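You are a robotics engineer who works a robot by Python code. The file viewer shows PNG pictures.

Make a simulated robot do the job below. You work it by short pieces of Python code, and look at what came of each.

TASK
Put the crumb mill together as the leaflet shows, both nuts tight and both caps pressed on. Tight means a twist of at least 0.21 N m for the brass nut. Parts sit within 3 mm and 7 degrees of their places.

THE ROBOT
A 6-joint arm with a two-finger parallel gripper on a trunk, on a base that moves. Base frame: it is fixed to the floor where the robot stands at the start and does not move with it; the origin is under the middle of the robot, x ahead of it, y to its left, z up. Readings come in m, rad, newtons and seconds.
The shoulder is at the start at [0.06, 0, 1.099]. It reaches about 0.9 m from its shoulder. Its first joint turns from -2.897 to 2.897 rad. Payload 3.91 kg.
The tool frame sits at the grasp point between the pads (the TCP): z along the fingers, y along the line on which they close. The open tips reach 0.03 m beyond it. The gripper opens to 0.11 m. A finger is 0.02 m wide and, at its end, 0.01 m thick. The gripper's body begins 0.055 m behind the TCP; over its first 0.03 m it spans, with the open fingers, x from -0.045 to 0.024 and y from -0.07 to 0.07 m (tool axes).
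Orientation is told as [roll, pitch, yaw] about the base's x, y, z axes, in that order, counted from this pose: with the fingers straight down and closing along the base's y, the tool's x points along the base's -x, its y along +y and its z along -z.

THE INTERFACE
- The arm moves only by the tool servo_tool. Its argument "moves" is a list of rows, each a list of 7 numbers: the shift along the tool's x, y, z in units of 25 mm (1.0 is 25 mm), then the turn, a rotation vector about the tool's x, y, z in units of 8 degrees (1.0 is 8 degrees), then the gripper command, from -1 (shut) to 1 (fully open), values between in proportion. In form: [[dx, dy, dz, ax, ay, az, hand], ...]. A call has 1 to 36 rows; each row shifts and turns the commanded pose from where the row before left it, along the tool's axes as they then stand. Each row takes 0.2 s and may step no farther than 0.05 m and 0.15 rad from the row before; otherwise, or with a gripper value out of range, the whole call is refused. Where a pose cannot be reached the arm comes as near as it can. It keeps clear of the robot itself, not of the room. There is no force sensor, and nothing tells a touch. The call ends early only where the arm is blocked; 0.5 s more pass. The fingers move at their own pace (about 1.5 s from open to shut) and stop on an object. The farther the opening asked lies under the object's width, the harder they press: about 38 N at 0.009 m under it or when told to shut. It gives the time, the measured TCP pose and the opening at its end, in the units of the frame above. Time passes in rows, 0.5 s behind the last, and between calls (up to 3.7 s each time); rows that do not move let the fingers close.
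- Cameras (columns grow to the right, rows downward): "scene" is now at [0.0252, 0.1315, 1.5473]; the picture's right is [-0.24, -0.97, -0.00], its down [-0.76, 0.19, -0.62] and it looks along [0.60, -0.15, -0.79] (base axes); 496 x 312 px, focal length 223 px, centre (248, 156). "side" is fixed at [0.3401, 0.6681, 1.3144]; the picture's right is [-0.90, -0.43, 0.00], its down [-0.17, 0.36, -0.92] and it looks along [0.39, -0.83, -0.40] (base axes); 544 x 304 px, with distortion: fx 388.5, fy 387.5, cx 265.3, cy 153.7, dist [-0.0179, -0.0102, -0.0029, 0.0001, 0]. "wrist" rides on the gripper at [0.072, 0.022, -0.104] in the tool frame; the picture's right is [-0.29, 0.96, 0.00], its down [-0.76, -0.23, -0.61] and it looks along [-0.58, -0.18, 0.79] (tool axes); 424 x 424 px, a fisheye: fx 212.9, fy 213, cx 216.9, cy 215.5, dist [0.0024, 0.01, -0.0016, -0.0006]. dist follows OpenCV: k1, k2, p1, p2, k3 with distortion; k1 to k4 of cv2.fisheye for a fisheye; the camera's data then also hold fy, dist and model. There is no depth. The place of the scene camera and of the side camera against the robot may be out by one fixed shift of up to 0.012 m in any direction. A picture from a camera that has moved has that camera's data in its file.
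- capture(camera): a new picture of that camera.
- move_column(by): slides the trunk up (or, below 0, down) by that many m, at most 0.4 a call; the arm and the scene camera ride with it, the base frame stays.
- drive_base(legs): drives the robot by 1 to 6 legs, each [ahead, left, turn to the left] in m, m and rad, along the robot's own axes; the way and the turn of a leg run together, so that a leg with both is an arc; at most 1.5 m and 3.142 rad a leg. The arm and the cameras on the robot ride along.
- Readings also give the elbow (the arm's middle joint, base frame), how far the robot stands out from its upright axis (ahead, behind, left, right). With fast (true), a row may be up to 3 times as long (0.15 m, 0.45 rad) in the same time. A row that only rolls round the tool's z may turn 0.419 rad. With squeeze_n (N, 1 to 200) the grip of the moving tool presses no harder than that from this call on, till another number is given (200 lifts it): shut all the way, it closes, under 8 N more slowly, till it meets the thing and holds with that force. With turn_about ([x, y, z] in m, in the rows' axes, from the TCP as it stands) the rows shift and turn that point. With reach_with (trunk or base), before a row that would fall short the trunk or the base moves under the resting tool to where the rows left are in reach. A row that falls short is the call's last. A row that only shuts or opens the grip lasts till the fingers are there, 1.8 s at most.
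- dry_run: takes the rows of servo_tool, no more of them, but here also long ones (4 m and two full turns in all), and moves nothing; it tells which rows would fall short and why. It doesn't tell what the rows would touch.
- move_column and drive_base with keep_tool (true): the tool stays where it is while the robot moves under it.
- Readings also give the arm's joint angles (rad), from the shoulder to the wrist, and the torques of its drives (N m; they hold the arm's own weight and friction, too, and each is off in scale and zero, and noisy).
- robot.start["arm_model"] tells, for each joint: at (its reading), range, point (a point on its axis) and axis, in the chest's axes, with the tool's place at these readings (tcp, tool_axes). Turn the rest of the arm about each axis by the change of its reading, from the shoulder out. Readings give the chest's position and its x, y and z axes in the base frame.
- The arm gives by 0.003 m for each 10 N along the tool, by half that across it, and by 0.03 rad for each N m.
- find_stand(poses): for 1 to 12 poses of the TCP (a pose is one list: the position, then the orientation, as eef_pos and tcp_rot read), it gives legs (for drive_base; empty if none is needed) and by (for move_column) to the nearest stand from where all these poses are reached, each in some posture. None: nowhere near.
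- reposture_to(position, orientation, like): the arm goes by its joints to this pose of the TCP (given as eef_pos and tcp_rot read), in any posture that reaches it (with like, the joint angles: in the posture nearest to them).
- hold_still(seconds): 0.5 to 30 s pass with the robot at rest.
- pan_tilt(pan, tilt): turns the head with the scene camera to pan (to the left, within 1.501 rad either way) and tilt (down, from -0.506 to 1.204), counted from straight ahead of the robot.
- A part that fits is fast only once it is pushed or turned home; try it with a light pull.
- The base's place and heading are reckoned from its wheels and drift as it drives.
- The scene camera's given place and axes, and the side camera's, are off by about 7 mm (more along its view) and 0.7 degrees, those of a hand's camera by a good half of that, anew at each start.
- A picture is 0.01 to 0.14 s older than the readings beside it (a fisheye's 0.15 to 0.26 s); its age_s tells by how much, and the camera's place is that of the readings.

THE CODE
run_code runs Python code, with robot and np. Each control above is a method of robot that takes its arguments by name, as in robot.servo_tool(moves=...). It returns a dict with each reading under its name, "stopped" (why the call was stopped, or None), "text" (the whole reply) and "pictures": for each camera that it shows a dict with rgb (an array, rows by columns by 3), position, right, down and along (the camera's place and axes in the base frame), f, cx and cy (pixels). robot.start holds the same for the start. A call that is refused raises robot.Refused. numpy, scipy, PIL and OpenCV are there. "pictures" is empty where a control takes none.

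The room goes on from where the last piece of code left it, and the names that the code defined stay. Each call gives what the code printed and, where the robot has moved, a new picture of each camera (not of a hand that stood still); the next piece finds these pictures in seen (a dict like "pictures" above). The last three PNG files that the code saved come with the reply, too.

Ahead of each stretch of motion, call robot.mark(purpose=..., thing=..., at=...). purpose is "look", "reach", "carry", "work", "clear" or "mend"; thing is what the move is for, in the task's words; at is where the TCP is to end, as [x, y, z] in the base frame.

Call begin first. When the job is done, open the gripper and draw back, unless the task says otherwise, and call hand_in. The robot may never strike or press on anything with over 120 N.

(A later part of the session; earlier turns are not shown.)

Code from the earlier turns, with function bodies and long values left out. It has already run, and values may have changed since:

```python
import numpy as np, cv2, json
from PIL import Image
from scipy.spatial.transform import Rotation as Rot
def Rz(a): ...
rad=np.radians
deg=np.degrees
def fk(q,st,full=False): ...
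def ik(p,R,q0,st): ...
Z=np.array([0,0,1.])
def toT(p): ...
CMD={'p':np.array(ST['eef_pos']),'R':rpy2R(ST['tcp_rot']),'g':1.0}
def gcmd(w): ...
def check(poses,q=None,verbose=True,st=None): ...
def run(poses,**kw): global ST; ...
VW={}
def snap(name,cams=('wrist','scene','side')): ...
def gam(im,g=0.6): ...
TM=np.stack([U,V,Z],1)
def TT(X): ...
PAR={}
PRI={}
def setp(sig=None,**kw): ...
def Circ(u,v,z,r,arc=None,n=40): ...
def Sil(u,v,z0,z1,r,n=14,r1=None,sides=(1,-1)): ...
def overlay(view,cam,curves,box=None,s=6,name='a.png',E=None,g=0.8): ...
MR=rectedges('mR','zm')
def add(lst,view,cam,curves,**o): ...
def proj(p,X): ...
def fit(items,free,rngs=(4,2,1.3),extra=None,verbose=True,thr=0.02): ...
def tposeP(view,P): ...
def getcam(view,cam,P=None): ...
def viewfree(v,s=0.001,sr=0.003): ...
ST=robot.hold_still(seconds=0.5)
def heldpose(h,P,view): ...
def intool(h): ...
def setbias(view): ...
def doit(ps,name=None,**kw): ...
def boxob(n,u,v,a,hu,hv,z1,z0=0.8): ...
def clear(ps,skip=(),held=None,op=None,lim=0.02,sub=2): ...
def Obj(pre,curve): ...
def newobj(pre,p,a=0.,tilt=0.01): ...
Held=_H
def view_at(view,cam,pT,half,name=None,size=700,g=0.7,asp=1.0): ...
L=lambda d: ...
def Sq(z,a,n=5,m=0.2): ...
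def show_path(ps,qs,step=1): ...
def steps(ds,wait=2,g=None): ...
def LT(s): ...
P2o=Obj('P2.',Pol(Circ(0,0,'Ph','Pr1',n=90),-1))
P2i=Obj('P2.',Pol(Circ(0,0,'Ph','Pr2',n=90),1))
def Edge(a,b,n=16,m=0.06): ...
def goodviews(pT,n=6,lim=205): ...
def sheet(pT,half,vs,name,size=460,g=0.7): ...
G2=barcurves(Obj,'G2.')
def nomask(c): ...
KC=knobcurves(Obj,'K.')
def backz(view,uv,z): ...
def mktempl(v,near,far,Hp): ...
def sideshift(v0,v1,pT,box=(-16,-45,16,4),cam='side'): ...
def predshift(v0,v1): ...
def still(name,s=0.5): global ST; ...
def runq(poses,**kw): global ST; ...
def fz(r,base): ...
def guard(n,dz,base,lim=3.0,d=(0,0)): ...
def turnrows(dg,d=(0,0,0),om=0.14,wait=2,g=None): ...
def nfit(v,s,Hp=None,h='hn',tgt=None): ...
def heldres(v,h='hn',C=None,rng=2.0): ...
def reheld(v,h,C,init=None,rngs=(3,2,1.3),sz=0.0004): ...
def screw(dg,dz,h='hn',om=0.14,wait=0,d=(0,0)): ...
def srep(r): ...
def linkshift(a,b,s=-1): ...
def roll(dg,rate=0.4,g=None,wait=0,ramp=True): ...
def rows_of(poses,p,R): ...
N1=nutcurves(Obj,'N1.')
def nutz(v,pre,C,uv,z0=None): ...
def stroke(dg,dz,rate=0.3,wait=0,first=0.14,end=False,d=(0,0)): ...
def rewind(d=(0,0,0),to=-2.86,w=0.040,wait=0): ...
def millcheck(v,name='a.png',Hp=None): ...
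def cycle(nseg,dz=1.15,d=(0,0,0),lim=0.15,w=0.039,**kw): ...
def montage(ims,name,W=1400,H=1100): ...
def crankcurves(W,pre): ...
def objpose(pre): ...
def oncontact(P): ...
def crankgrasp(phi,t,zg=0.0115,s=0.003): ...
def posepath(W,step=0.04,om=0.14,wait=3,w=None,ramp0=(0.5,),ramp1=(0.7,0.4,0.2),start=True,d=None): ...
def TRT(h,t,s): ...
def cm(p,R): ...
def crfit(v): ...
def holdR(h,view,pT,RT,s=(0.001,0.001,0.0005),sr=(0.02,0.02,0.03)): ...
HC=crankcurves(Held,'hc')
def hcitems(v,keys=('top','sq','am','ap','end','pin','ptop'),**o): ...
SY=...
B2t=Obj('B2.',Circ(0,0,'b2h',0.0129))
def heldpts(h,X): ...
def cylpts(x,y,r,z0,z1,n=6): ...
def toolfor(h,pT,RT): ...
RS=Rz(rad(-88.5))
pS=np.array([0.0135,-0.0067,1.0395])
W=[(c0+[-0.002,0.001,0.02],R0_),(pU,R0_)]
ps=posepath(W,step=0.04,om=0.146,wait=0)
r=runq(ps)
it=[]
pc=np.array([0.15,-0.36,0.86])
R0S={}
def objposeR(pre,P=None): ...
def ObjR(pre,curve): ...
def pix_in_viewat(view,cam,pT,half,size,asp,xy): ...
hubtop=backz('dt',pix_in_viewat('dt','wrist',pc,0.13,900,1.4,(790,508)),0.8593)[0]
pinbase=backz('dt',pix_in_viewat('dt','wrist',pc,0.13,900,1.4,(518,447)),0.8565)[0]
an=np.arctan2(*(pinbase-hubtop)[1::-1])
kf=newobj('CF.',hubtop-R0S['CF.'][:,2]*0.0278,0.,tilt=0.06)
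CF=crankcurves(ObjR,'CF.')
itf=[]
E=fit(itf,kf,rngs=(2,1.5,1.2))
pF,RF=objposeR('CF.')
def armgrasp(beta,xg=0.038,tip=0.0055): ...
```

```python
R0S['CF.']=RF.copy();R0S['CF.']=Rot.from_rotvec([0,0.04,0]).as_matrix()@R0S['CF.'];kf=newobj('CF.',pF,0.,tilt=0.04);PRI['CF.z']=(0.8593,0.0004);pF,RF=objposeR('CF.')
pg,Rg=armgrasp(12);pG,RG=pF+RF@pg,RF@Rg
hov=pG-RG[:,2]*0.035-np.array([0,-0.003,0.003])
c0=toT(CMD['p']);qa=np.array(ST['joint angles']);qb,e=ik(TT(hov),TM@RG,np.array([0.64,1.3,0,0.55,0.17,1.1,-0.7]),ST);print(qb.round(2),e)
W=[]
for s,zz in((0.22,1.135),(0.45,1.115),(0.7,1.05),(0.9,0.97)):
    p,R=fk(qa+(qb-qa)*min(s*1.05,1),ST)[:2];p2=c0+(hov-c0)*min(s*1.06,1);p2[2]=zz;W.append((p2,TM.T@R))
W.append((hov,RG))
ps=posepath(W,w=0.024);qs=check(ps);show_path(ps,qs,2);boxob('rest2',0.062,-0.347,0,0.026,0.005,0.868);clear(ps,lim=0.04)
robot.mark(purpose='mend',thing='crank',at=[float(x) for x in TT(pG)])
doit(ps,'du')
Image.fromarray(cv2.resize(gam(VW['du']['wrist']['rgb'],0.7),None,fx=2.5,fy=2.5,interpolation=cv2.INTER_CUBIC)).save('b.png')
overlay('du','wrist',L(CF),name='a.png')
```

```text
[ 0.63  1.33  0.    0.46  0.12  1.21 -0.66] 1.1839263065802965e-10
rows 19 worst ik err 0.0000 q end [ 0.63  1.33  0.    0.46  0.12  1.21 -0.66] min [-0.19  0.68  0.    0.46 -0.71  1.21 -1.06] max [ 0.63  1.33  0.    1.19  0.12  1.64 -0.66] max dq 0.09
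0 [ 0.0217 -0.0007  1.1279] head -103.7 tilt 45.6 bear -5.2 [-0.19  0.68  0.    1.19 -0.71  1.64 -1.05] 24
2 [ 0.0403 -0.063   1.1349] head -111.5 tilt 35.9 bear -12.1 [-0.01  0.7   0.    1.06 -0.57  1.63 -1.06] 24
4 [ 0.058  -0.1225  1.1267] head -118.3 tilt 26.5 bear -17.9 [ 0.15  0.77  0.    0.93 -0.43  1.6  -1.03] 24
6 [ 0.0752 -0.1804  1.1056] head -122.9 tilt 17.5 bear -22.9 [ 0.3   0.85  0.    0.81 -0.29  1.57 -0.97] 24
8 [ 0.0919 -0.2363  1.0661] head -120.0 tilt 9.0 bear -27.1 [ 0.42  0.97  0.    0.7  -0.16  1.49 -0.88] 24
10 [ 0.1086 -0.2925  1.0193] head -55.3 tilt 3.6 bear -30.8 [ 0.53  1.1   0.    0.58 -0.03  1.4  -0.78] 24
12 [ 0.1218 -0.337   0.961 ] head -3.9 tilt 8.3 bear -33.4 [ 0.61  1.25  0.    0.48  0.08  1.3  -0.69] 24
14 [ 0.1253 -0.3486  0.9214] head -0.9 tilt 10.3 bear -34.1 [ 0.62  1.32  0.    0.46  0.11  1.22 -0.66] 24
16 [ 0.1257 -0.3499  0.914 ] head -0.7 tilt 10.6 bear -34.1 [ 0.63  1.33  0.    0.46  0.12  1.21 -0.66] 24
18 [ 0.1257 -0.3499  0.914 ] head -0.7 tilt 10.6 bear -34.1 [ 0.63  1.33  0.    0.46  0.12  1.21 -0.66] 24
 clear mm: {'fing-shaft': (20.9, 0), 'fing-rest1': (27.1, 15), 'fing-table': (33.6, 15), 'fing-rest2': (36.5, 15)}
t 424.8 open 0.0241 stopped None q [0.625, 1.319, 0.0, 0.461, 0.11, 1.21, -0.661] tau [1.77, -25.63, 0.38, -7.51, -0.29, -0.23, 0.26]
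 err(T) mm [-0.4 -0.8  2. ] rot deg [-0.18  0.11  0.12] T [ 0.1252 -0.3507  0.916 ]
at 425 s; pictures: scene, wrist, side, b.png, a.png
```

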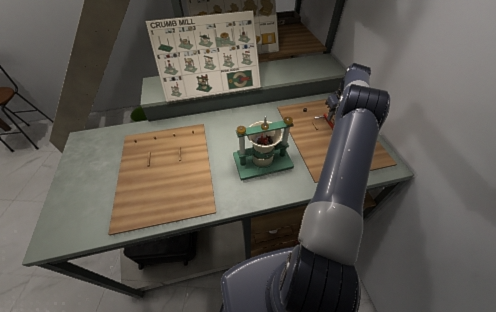

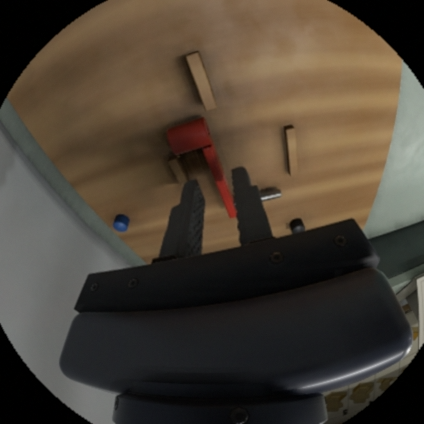

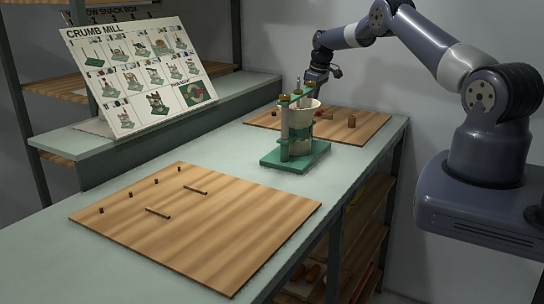

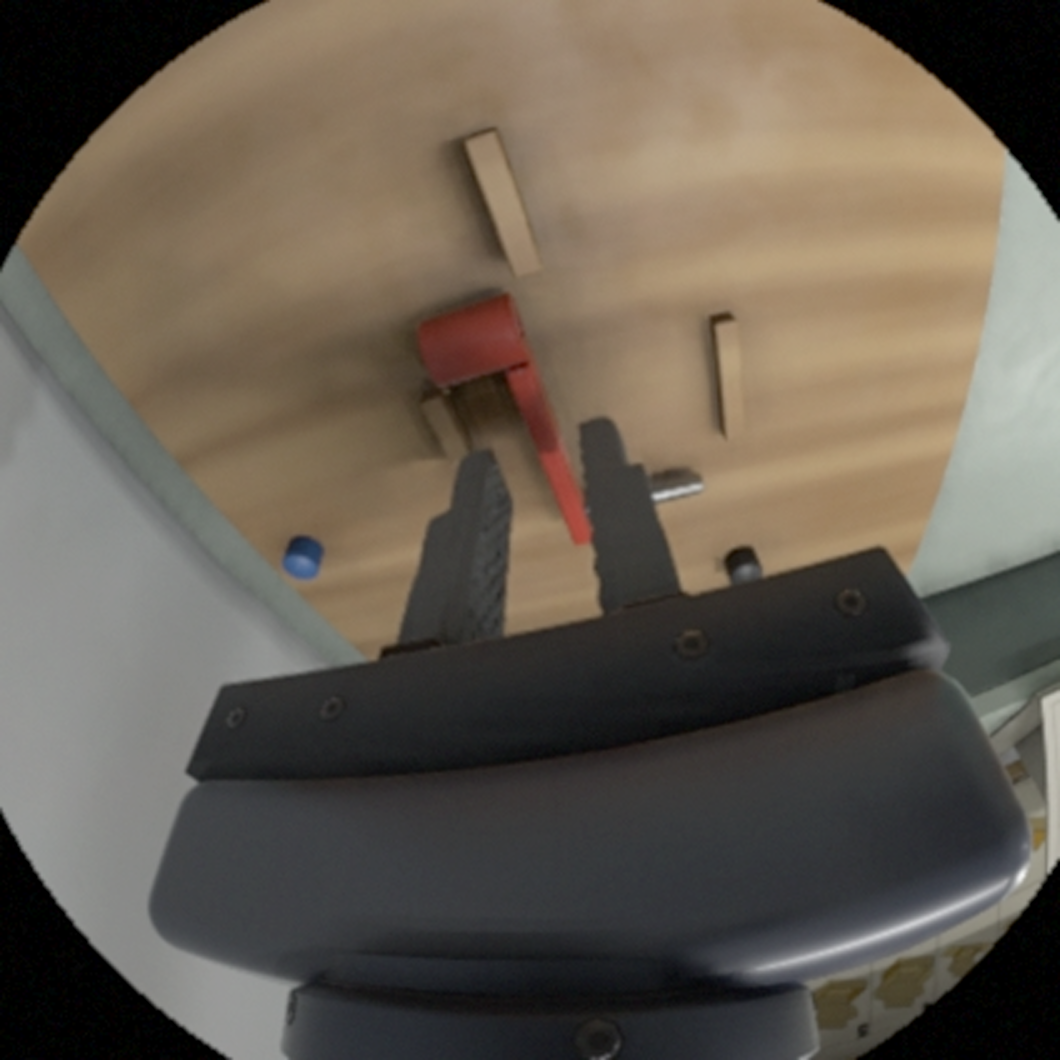

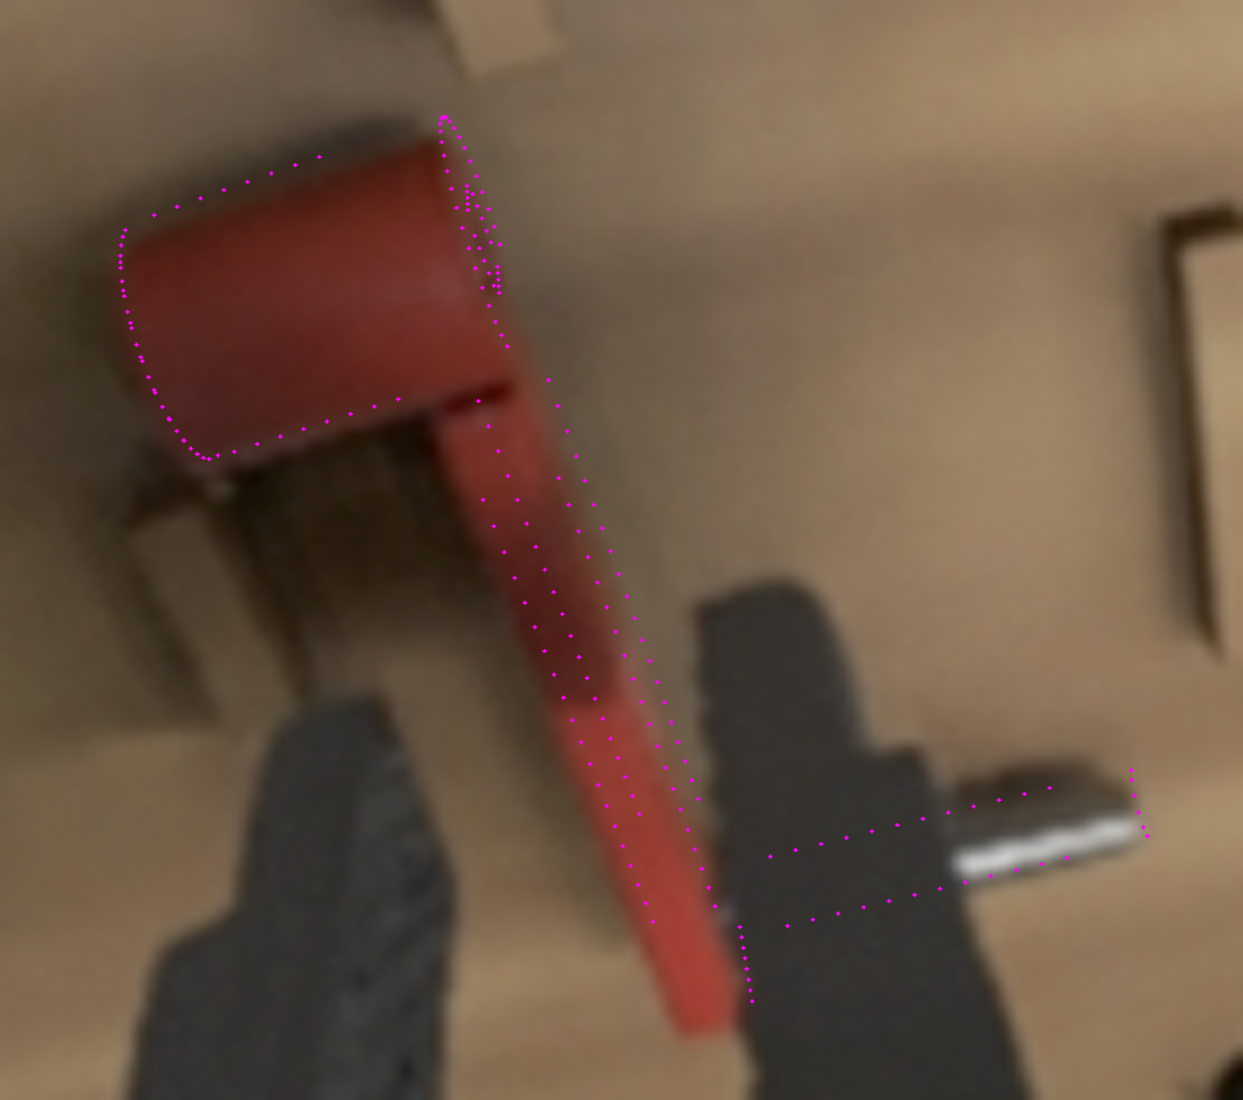

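```python
def capcurves(W,pre,r,h): return dict(top=W(pre,Circ(0,0,h,r,'far',n=24)),sil=W(pre,Sil(0,0,0.002,0.008,r,4)),bot=W(pre,Circ(0,0,0,r,'near',n=24)))
setp(0.002,b_r=0.0088,b_h=0.013,k_r2=0.0088,k_h2=0.013)
newobj('BC.',[0.168,-0.476,PAR['zm']]);newobj('KC.',[0.247,-0.284,PAR['zm']])
BCc=capcurves(Obj,'BC.','b_r','b_h');KCc=capcurves(Obj,'KC.','k_r2','k_h2')
pb=np.array([0.168,-0.476,0.856]);pk=np.array([0.247,-0.284,0.856])
print(goodviews(pb,8),goodviews(pk,8))
sheet(pb,0.02,['al','am','bz','dq','dr','du'],'a.png');sheet(pk,0.02,[v for d,v in goodviews(pk,6)],'b.png')
```

```text
[(0.15, 'am'), (0.151, 'an'), (0.172, 'dr'), (0.174, 'ds'), (0.197, 'dq'), (0.205, 'al'), (0.249, 'du'), (0.271, 'bt')] [(0.238, 'dr'), (0.239, 'ds'), (0.261, 'dq'), (0.426, 'de'), (0.441, 'ai'), (0.46, 'br'), (0.46, 'cx'), (0.492, 'x')]
at 425 s; pictures: a.png, b.png
```

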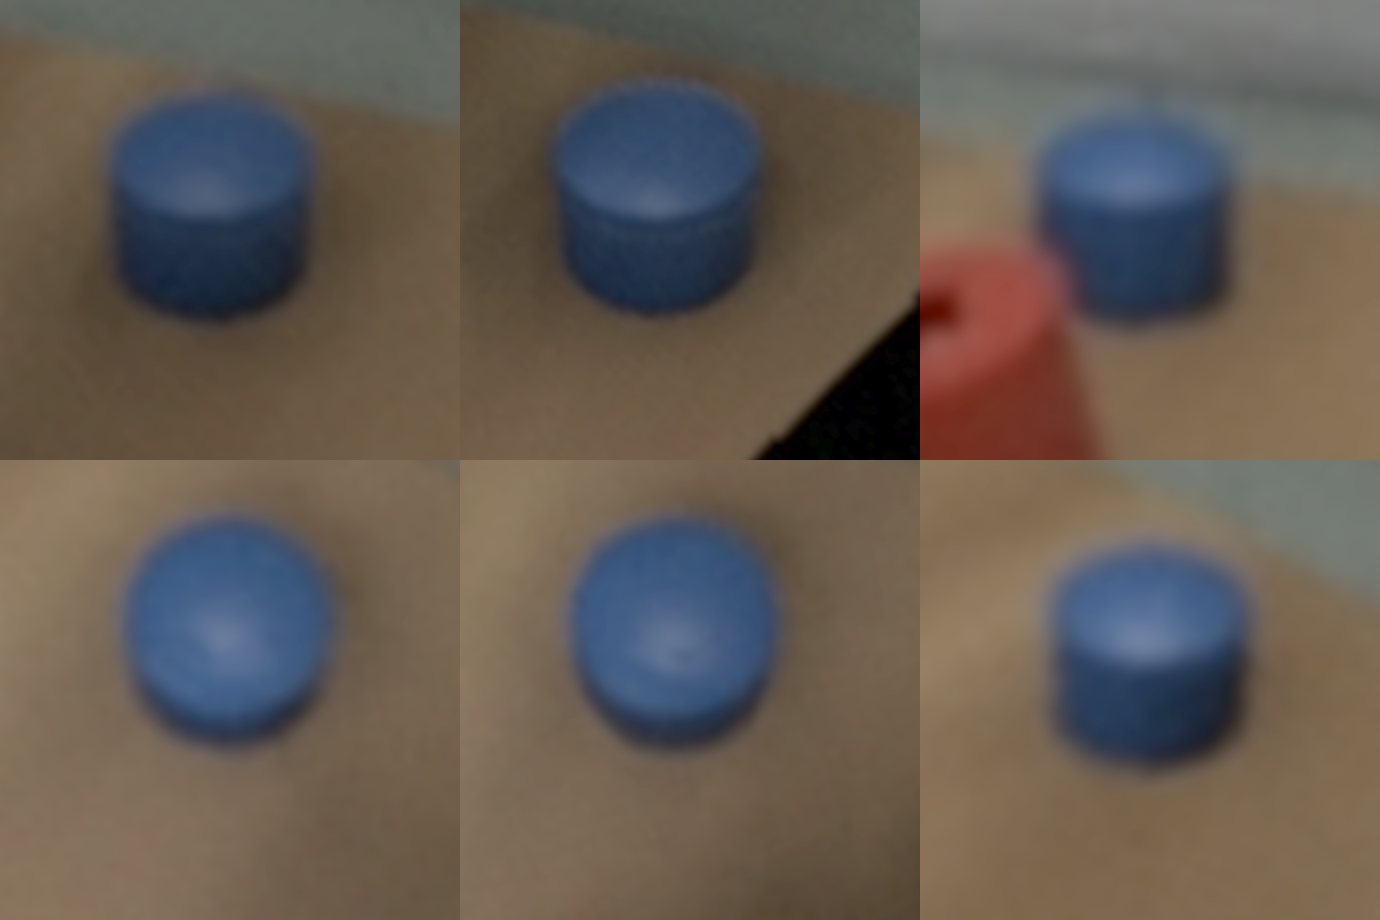

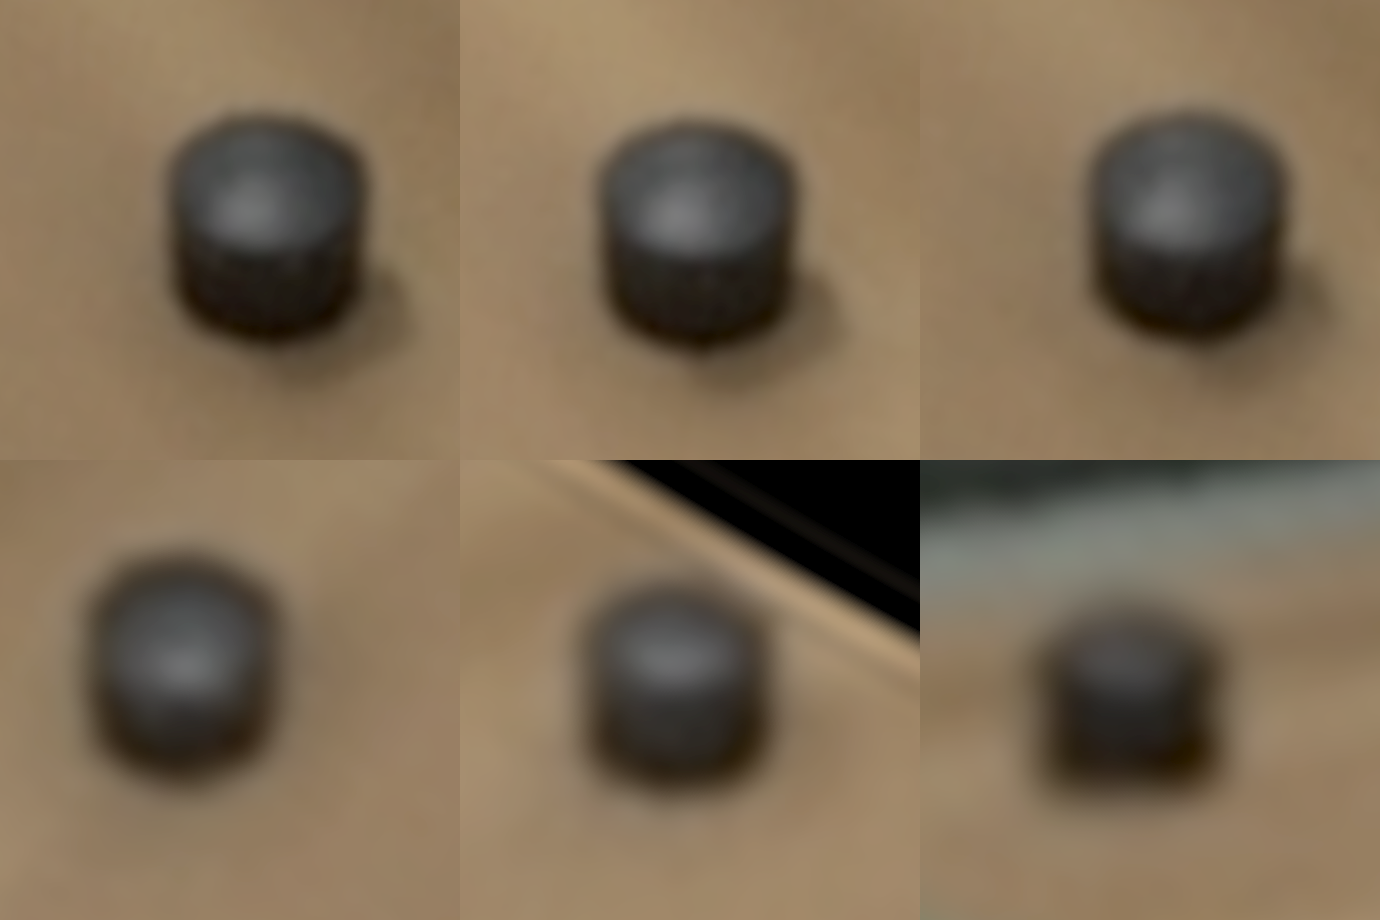

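```python
def capcurves(W,pre,r,h): return dict(top=W(pre,Circ(0,0,h,r,n=32)),sil=W(pre,Sil(0,0,0.002,0.009,r,4)),bot=W(pre,Circ(0,0,0,r,'near',n=24)))
setp(0.002,b_h=0.012,k_h2=0.012)
BCc=capcurves(Obj,'BC.','b_r','b_h');KCc=capcurves(Obj,'KC.','k_r2','k_h2')
it=[]
for v in('al','am','bz','dq','dr','bt'): VW[v].pop('occ_wrist',None);add(it,v,'wrist',L(BCc),thr=0.012)
for v in('dr','dq','de','dt','ai'): VW[v].pop('occ_wrist',None);add(it,v,'wrist',L(KCc),thr=0.012)
E=fit(it,['BC.u','BC.v','b_r','b_h','KC.u','KC.v','k_r2','k_h2'],rngs=(3,2,1.3))
itv=[];add(itv,'du','wrist',[MR['left'],MR['right'],MR['far']]+L(BCc)+L(KCc),thr=0.012)
E=fit(itv,viewfree('du',0.002,0.003),rngs=(4,2,1.3));setbias('du')
def crankcurves(W,pre):
    return dict(top=W(pre,Circ(0,0,'c_h','c_r',(60,300),n=56)),bot=W(pre,Circ(0,0,0,'c_r','near')),sil=W(pre,Sil(0,0,0.002,0.019,'c_r',10)),
      sq=W(pre,Sq('c_h','c_s',n=5)),
      ap=W(pre,Edge((0.014,'c_w','c_h'),(0.080,'c_w2','c_h'),20)),am=W(pre,Edge((0.014,(-1,'c_w'),'c_h'),(0.080,(-1,'c_w2'),'c_h'),20)),
      bp=W(pre,Edge((0.014,'c_w','c_b'),(0.092,'c_w2','c_b'),20)),bm=W(pre,Edge((0.014,(-1,'c_w'),'c_b'),(0.092,(-1,'c_w2'),'c_b'),20)),
      end=W(pre,Edge(('c_e','c_w2','c_h'),('c_e',(-1,'c_w2'),'c_h'),8,0.15)),end2=W(pre,Edge(('c_e',(-1,'c_w2'),'c_h'),('c_e',(-1,'c_w2'),'c_b'),4,0.25)),
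      pin=W(pre,Sil('c_p',0,0.034,0.070,'c_q',12)),ptop=W(pre,Circ('c_p',0,'c_z','c_q','far',n=12)),tnear=W(pre,Circ(0,0,'c_h','c_r',(185,280),n=16)))
CF=crankcurves(ObjR,'CF.');HC=crankcurves(Held,'hc')
def onside(P):
    p,R=objposeR('CF.',P);zm=P['zm']
    return [((p+R@[0,P['c_r'],P['c_h']])[2]-zm)/0.0004,((p+R@[P['c_e'],P['c_w2'],P['c_h']])[2]-zm)/0.0004]
PAR['CF.v']-=0.001;PAR['CF.u']+=0.001
itf=[];add(itf,'du','wrist',[CF[k] for k in('sil','bot','bm','am','tnear','end2','pin','ptop')],thr=0.01)
add(itf,'dt','wrist',[CF[k] for k in('pin',)],thr=0.012,w=0.4)
E=fit(itf,kf,rngs=(4,3,2,1.3),extra=onside);pF,RF=objposeR('CF.');print(pF,RF.round(3),'pin tip low',(pF+RF@[0.085,0.004,0.075])[2]-PAR['zm'])
overlay('du','wrist',[CF[k] for k in('sil','bot','bm','am','tnear','end2','pin','ptop')],name='a.png',E=E)
```

```text
BC.u=168.95(0.05)  BC.v=-476.52(0.08)  b_r=8.19(0.04)  b_h=13.59(0.13)  KC.u=250.48(0.07)  KC.v=-284.92(0.08)  k_r2=8.94(0.05)  k_h2=12.66(0.15)
 res px: {'al:wr': (36, 0.6), 'am:wr': (42, 0.81), 'bz:wr': (52, 0.85), 'dq:wr': (93, 0.33), 'dr:wr': (91, 0.38), 'bt:wr': (50, 0.74), 'de:wr': (51, 1.18), 'dt:wr': (52, 0.74), 'ai:wr': (42, 0.31)}
du.du=-0.84(0.23)  du.dv=0.96(0.36)  du.dz=-1.01(0.12)  du.ru=5.61(1.51)  du.rv=-0.76(1.47)  du.rz=-4.37(1.61)
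 res px: {'du:wr': (97, 0.31)}
 bias du [-1.62 -2.33  1.92] [ 0.08 -0.02 -0.3 ]
CF.u=98.51(0.15)  CF.v=-376.16(0.09)  CF.z=859.28(0.26)  CF.a=-6.54(1.59)  CF.rx=13.59(7.71)  CF.ry=2.22(5.22)
 res px: {'du:wr': (87, 0.43), 'dt:wr': (24, 0.73)}
[ 0.0985 -0.3762  0.8593] [[ 1.    -0.027  0.006]
 [-0.006  0.011  1.   ]
 [-0.027 -1.     0.011]] pin tip low 0.005430485322765022
at 425 s; pictures: a.png
```

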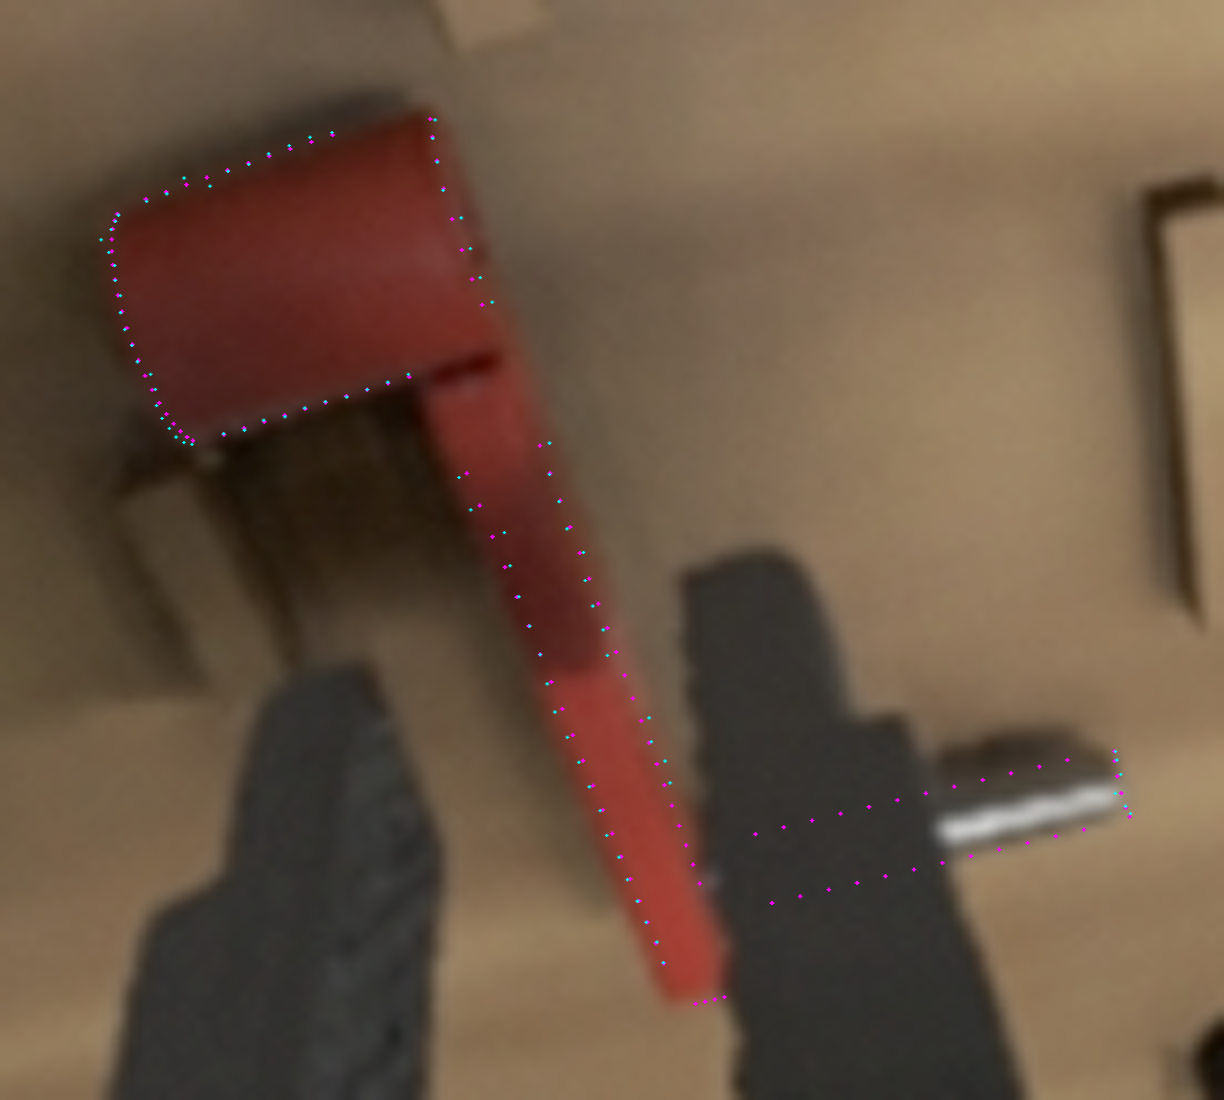

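```python
RF0=Rot.from_rotvec([-0.025,0,0]).as_matrix()@RF
pg,Rg=armgrasp(12,tip=0.0058);pG=pF+RF@pg;RG=RF0@Rg;pG=pG+ (RF@Rg[:,2]-RG[:,2])*0.024
ps=posepath([cm(pG-RG[:,2]*0.018,RG),cm(pG,RG)],w=0.022,step=0.012,ramp1=(0.6,0.3));qs=check(ps);clear(ps,op=0.022,lim=0.02)
doit(ps,'dv')
itv=[];add(itv,'dv','wrist',[MR['left'],MR['right'],MR['far']]+L(BCc)+L(KCc),thr=0.012);add(itv,'dv','wrist',[CF[k] for k in('sil','bot')],thr=0.01)
E=fit(itv,viewfree('dv',0.002,0.003),rngs=(4,2,1.3));setbias('dv');p,R=tposeP('dv',PAR)
print('tool - plan in tool mm',(RG.T@(p-pG)*1000).round(2),deg(Rot.from_matrix(RG.T@R).as_rotvec()).round(2),'tip low',(p+R@[-0.01,0,0.03])[2]-PAR['zm'],(p+R@[0.01,0,0.03])[2]-PAR['zm'])
overlay('dv','wrist',[CF[k] for k in('sil','bot','bm','am','tnear','end2','pin','ptop')],name='a.png',E=E)
```

```text
rows 8 worst ik err 0.0000 q end [ 0.61  1.4   0.    0.42  0.1   1.17 -0.65] min [ 0.61  1.33  0.    0.42  0.1   1.17 -0.66] max [ 0.62  1.4   0.    0.46  0.11  1.19 -0.65] max dq 0.02
 clear mm: {'fing-table': (3.5, 4), 'fing-rest1': (10.5, 4)}
t 426.4 open 0.022 stopped None q [0.613, 1.4, 0.0, 0.401, 0.099, 1.187, -0.649] tau [1.92, -25.49, 0.23, -7.53, -0.24, -0.34, 0.22]
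 err(T) mm [ 0.4 -0.6  1.5] rot deg [-0.01  0.13  0.21] T [ 0.1343 -0.3499  0.8818]
dv.du=-1.97(0.09)  dv.dv=0.06(0.12)  dv.dz=-0.76(0.11)  dv.ru=0.69(0.69)  dv.rv=4.80(1.76)  dv.rz=-0.01(0.97)
 res px: {'dv:wr': (114, 0.45)}
 bias dv [-0.49 -0.74  2.79] [0.13 0.4  0.02]
tool - plan in tool mm [-1.26  1.59 -0.68] [-0.11  0.41 -0.31] tip low 0.006887471740215867 0.003400288889967018
at 426 s; pictures: scene, wrist, side, a.png
```

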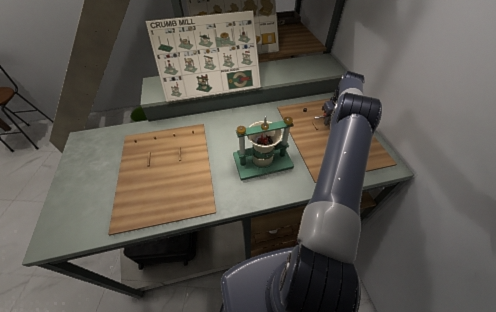

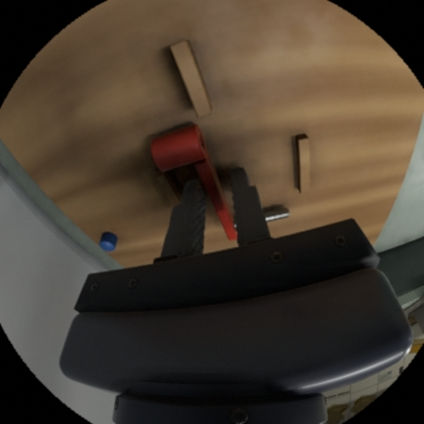

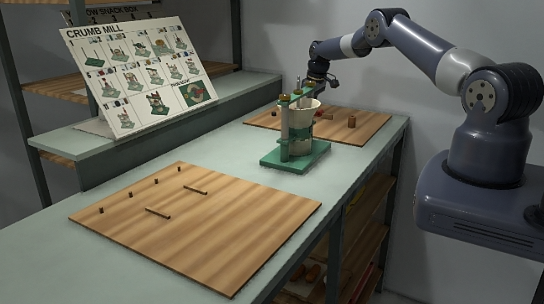

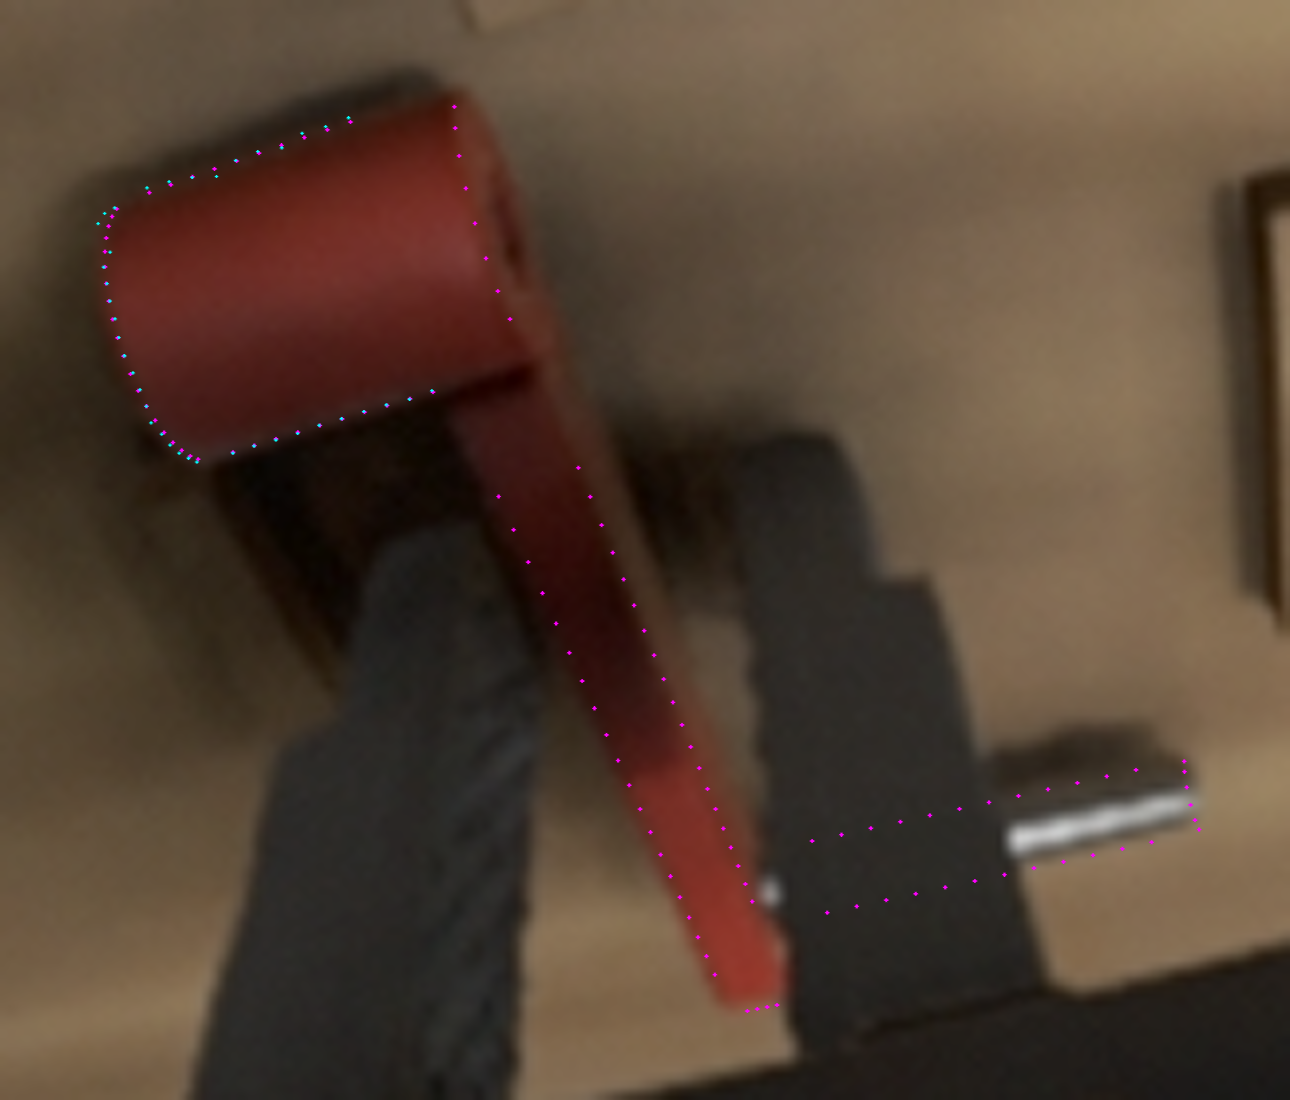

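```python
p1=CMD['p']+TM@np.array([0,0,-0.0014])
r=runq([(p1,CMD['R'],gcmd(0.016)),(p1,CMD['R'],-1),(p1,CMD['R'],-1)]);srep(r);snap('dw')
robot.mark(purpose='carry',thing='crank',at=[float(x) for x in TT(pS+RS@armgrasp(12)[0])])
doit(steps([(-1,0.5,8),(-5,3,24),(-10,7,40)],wait=3),'dx')
ims=[cv2.resize(gam(VW[v]['wrist']['rgb'][105:265,135:305],0.6),None,fx=5,fy=5,interpolation=cv2.INTER_CUBIC) for v in('dv','dw','dx')]
montage(ims,'a.png')
```

```text
427.3 J7 -0.65 open 0.0069 cmd [ 133.9 -349.3  878.9] read [ 134.3 -351.9  881.4] F -13.9 [1.77, -26.06, 0.09, -7.43, -0.23, -0.35, 0.24] yawerr 0.17
t 428.6 open 0.0069 stopped None q [0.614, 1.292, 0.0, 0.504, 0.099, 1.192, -0.649] tau [1.82, -24.99, 0.21, -7.75, -0.21, -0.4, 0.25]
 err(T) mm [ 0.4 -2.1  1.9] rot deg [0.11 0.17 0.17] T [ 0.1243 -0.3444  0.9208]
at 429 s; pictures: scene, wrist, side, a.png
```

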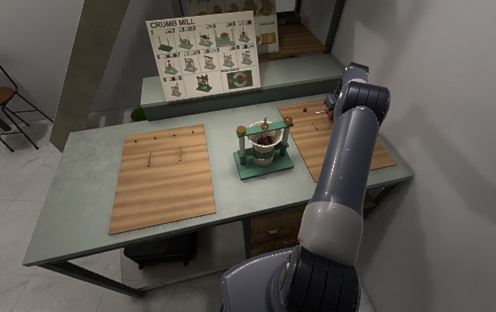

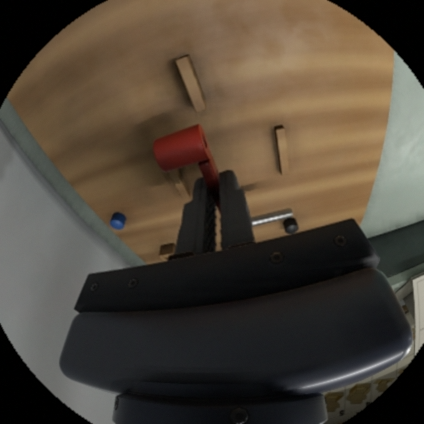

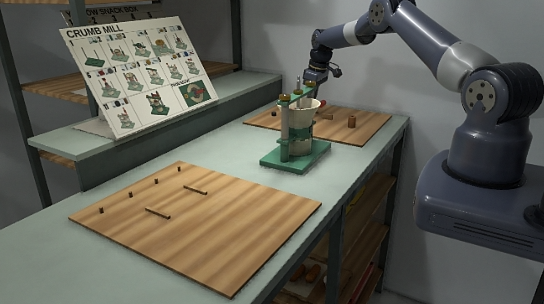

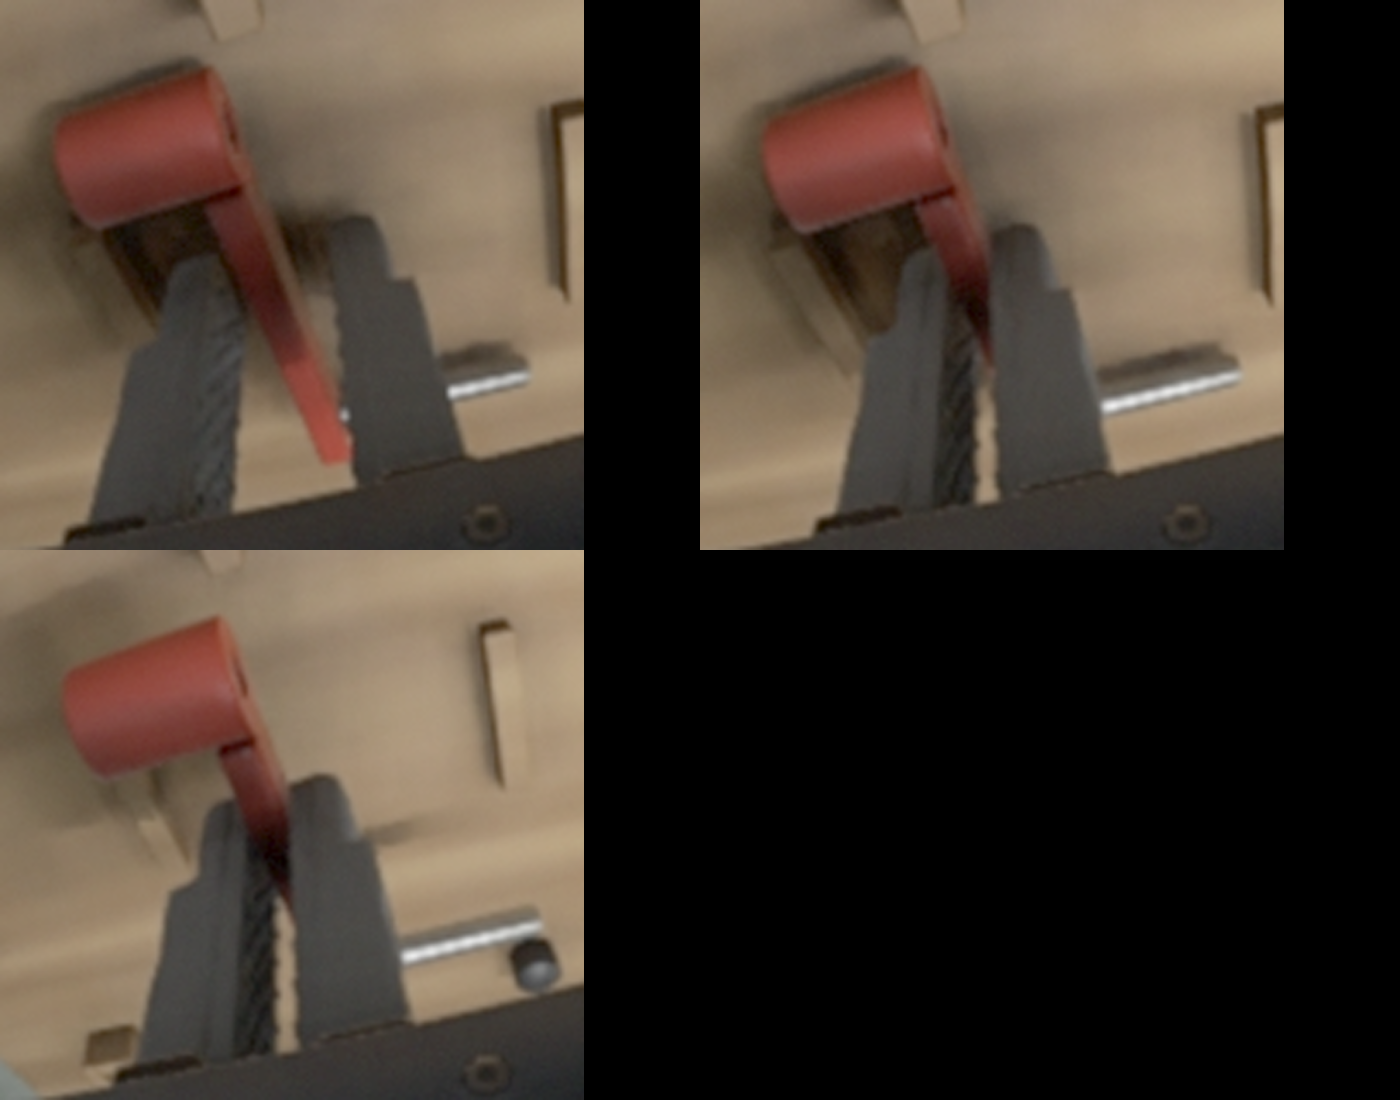

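```python
itv=[];add(itv,'dw','wrist',[MR['left'],MR['right'],MR['far']]+L(BCc),thr=0.012)
E=fit(itv,viewfree('dw',0.002,0.003),rngs=(4,2,1.3));setbias('dw')
p,R=tposeP('dw',PAR);Rn=R.T@RF;y=np.array([0,1.,0]);x=Rn[:,0]-y*Rn[1,0];x/=np.linalg.norm(x);Rn=np.stack([x,np.cross(y,x),y],1)
pn=R.T@(pF+RF@[0,0,0.0243]-p);pn[1]=-0.0002;pn=pn-y*0.0243
kh_=holdR('hc','dw',p+R@pn,R@Rn,s=(0.001,0.0005,0.0004),sr=(0.004,0.004,0.02));print(pn,Rn.round(3))
def hubonmat(P):
    p,R=heldpose('hc',P,'dw');return [((p+R@[0,P['c_r'],0.014])[2]-P['zm']-0.0002)/0.0004,((p+R@[P['c_e'],P['c_w2'],0.024])[2]-P['zm']-0.0003)/0.0006]
def hcit(v,keys=('sil','bot','tnear','pin','ptop','top','sq'),**o):
    it=[];add(it,v,'wrist',[HC[k] for k in keys],thr=0.012,**o);return it
HC['pin2']=nomask(Held('hc',Sil('c_p',0,0.050,0.072,'c_q',10)));HC['tfar']=Held('hc',Circ(0,0,'c_h','c_r',(90,180),n=16))
it=hcit('dx',('sil','bot','tnear','pin2','ptop'))+hcit('dw',('sil','bot','tnear'))
E=fit(it,kh_+['c_h','c_r'],rngs=(3,2,1.3),extra=hubonmat);print(intool('hc'))
overlay('dx','wrist',[HC[k] for k in('sil','bot','tnear','pin2','ptop','tfar','sq','am','bm')],name='a.png',E=E,g=0.6)
```

```text
dw.du=-2.88(0.44)  dw.dv=1.19(0.54)  dw.dz=0.86(0.11)  dw.ru=-3.94(2.15)  dw.rv=3.02(1.67)  dw.rz=1.98(2.06)
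 res px: {'dw:wr': (75, 0.45)}
 bias dw [-2.47 -0.52  2.9 ] [-0.09  0.42  0.21]
[ 0.0361 -0.0245  0.0162] [[-0.98   0.201  0.   ]
 [ 0.    -0.     1.   ]
 [ 0.201  0.98   0.   ]]
hc.x=-0.65(0.16)  hc.y=0.16(0.26)  hc.z=0.03(0.12)  hc.rx=-1.03(3.40)  hc.ry=-17.43(1.83)  hc.rz=1.21(3.36)  c_h=28.19(0.10)  c_r=10.15(0.06)
 res px: {'dx:wr': (68, 0.47), 'dw:wr': (47, 0.39)}
(array([ 0.0368, -0.0245,  0.0162]), array([[-0.9793,  0.2018,  0.0173],
       [ 0.0174, -0.001 ,  0.9998],
       [ 0.2017,  0.9794, -0.0025]]))
at 429 s; pictures: a.png
```

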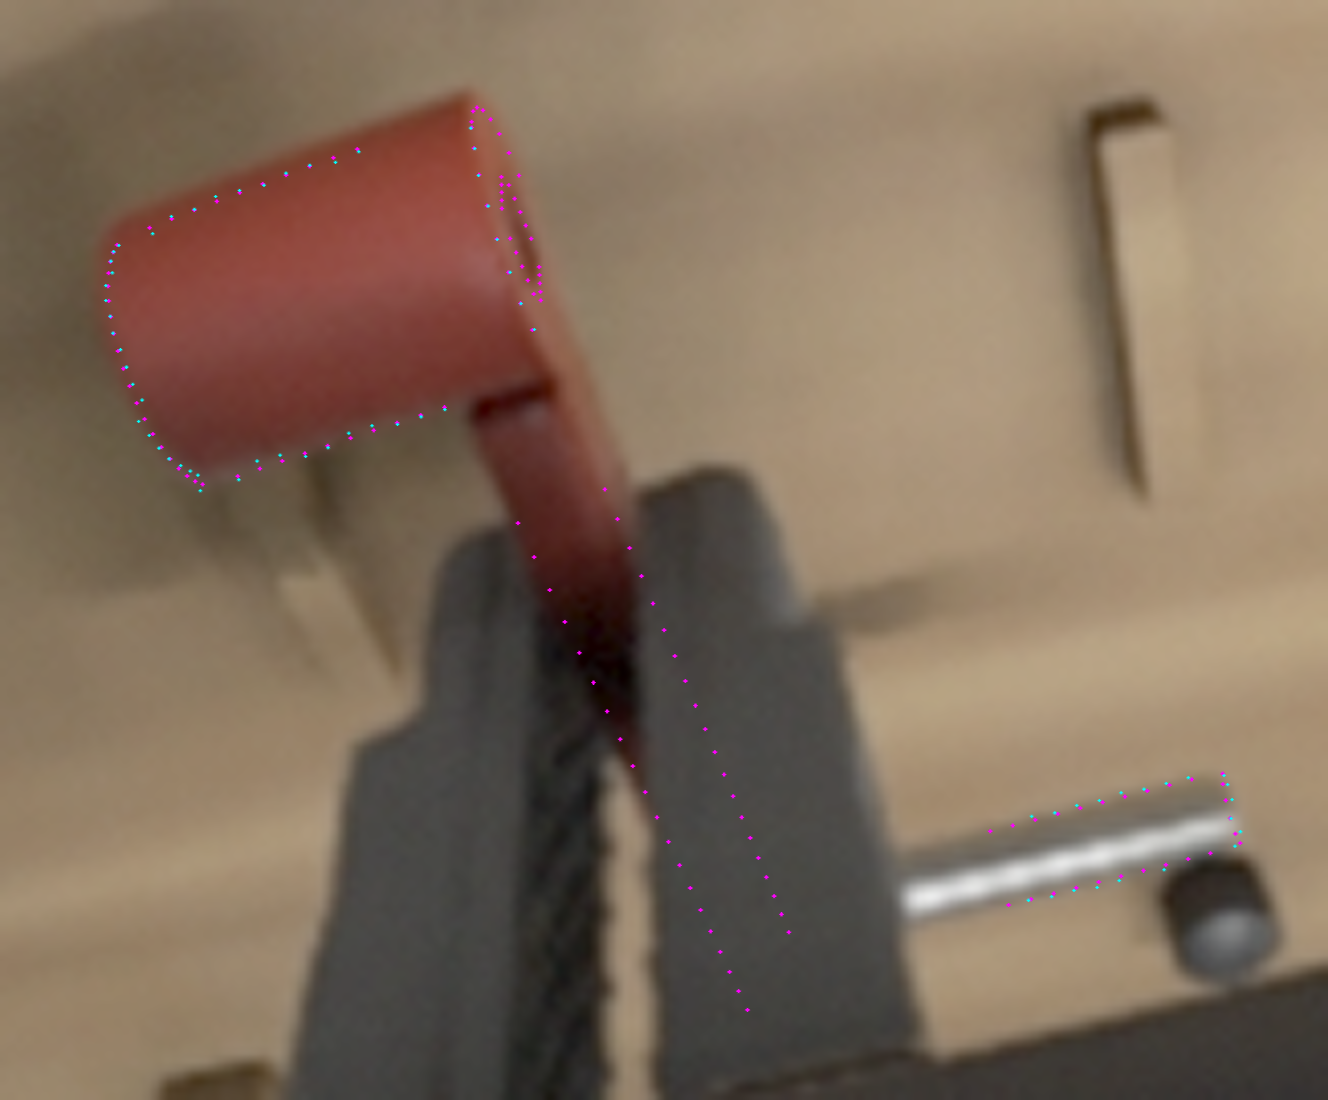

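```python
PAR.update(c_r=0.0109,c_h=0.028);PRI['c_r']=(0.0109,0.0001);PRI['c_h']=(0.028,0.0002)
for k in kh_: PAR[k]=0.
PAR['hc.x']=-0.0014;PRI['hc.x']=(-0.0014,0.002)
it=hcit('dx',('sil','bot','tnear','pin2','ptop'))+hcit('dw',('sil','bot','tnear'))
E=fit(it,kh_+['c_h','c_r'],rngs=(1.5,1.3,1.2),extra=hubonmat);print(intool('hc'))
overlay('dx','wrist',[HC[k] for k in('sil','bot','tnear','pin2','ptop','tfar','sq','am','bm')],name='a.png',E=E,g=0.6)
```

```text
hc.x=-1.81(0.15)  hc.y=0.11(0.25)  hc.z=0.49(0.11)  hc.rx=-0.76(3.38)  hc.ry=-3.87(1.99)  hc.rz=1.70(3.17)  c_h=27.99(0.09)  c_r=10.92(0.04)
 res px: {'dx:wr': (63, 0.35), 'dw:wr': (47, 0.31)}
(array([ 0.0379, -0.024 ,  0.016 ]), array([[-0.9793,  0.2022,  0.0039],
       [ 0.0039, -0.0008,  1.    ],
       [ 0.2022,  0.9793, -0.    ]]))
at 429 s; pictures: a.png
```

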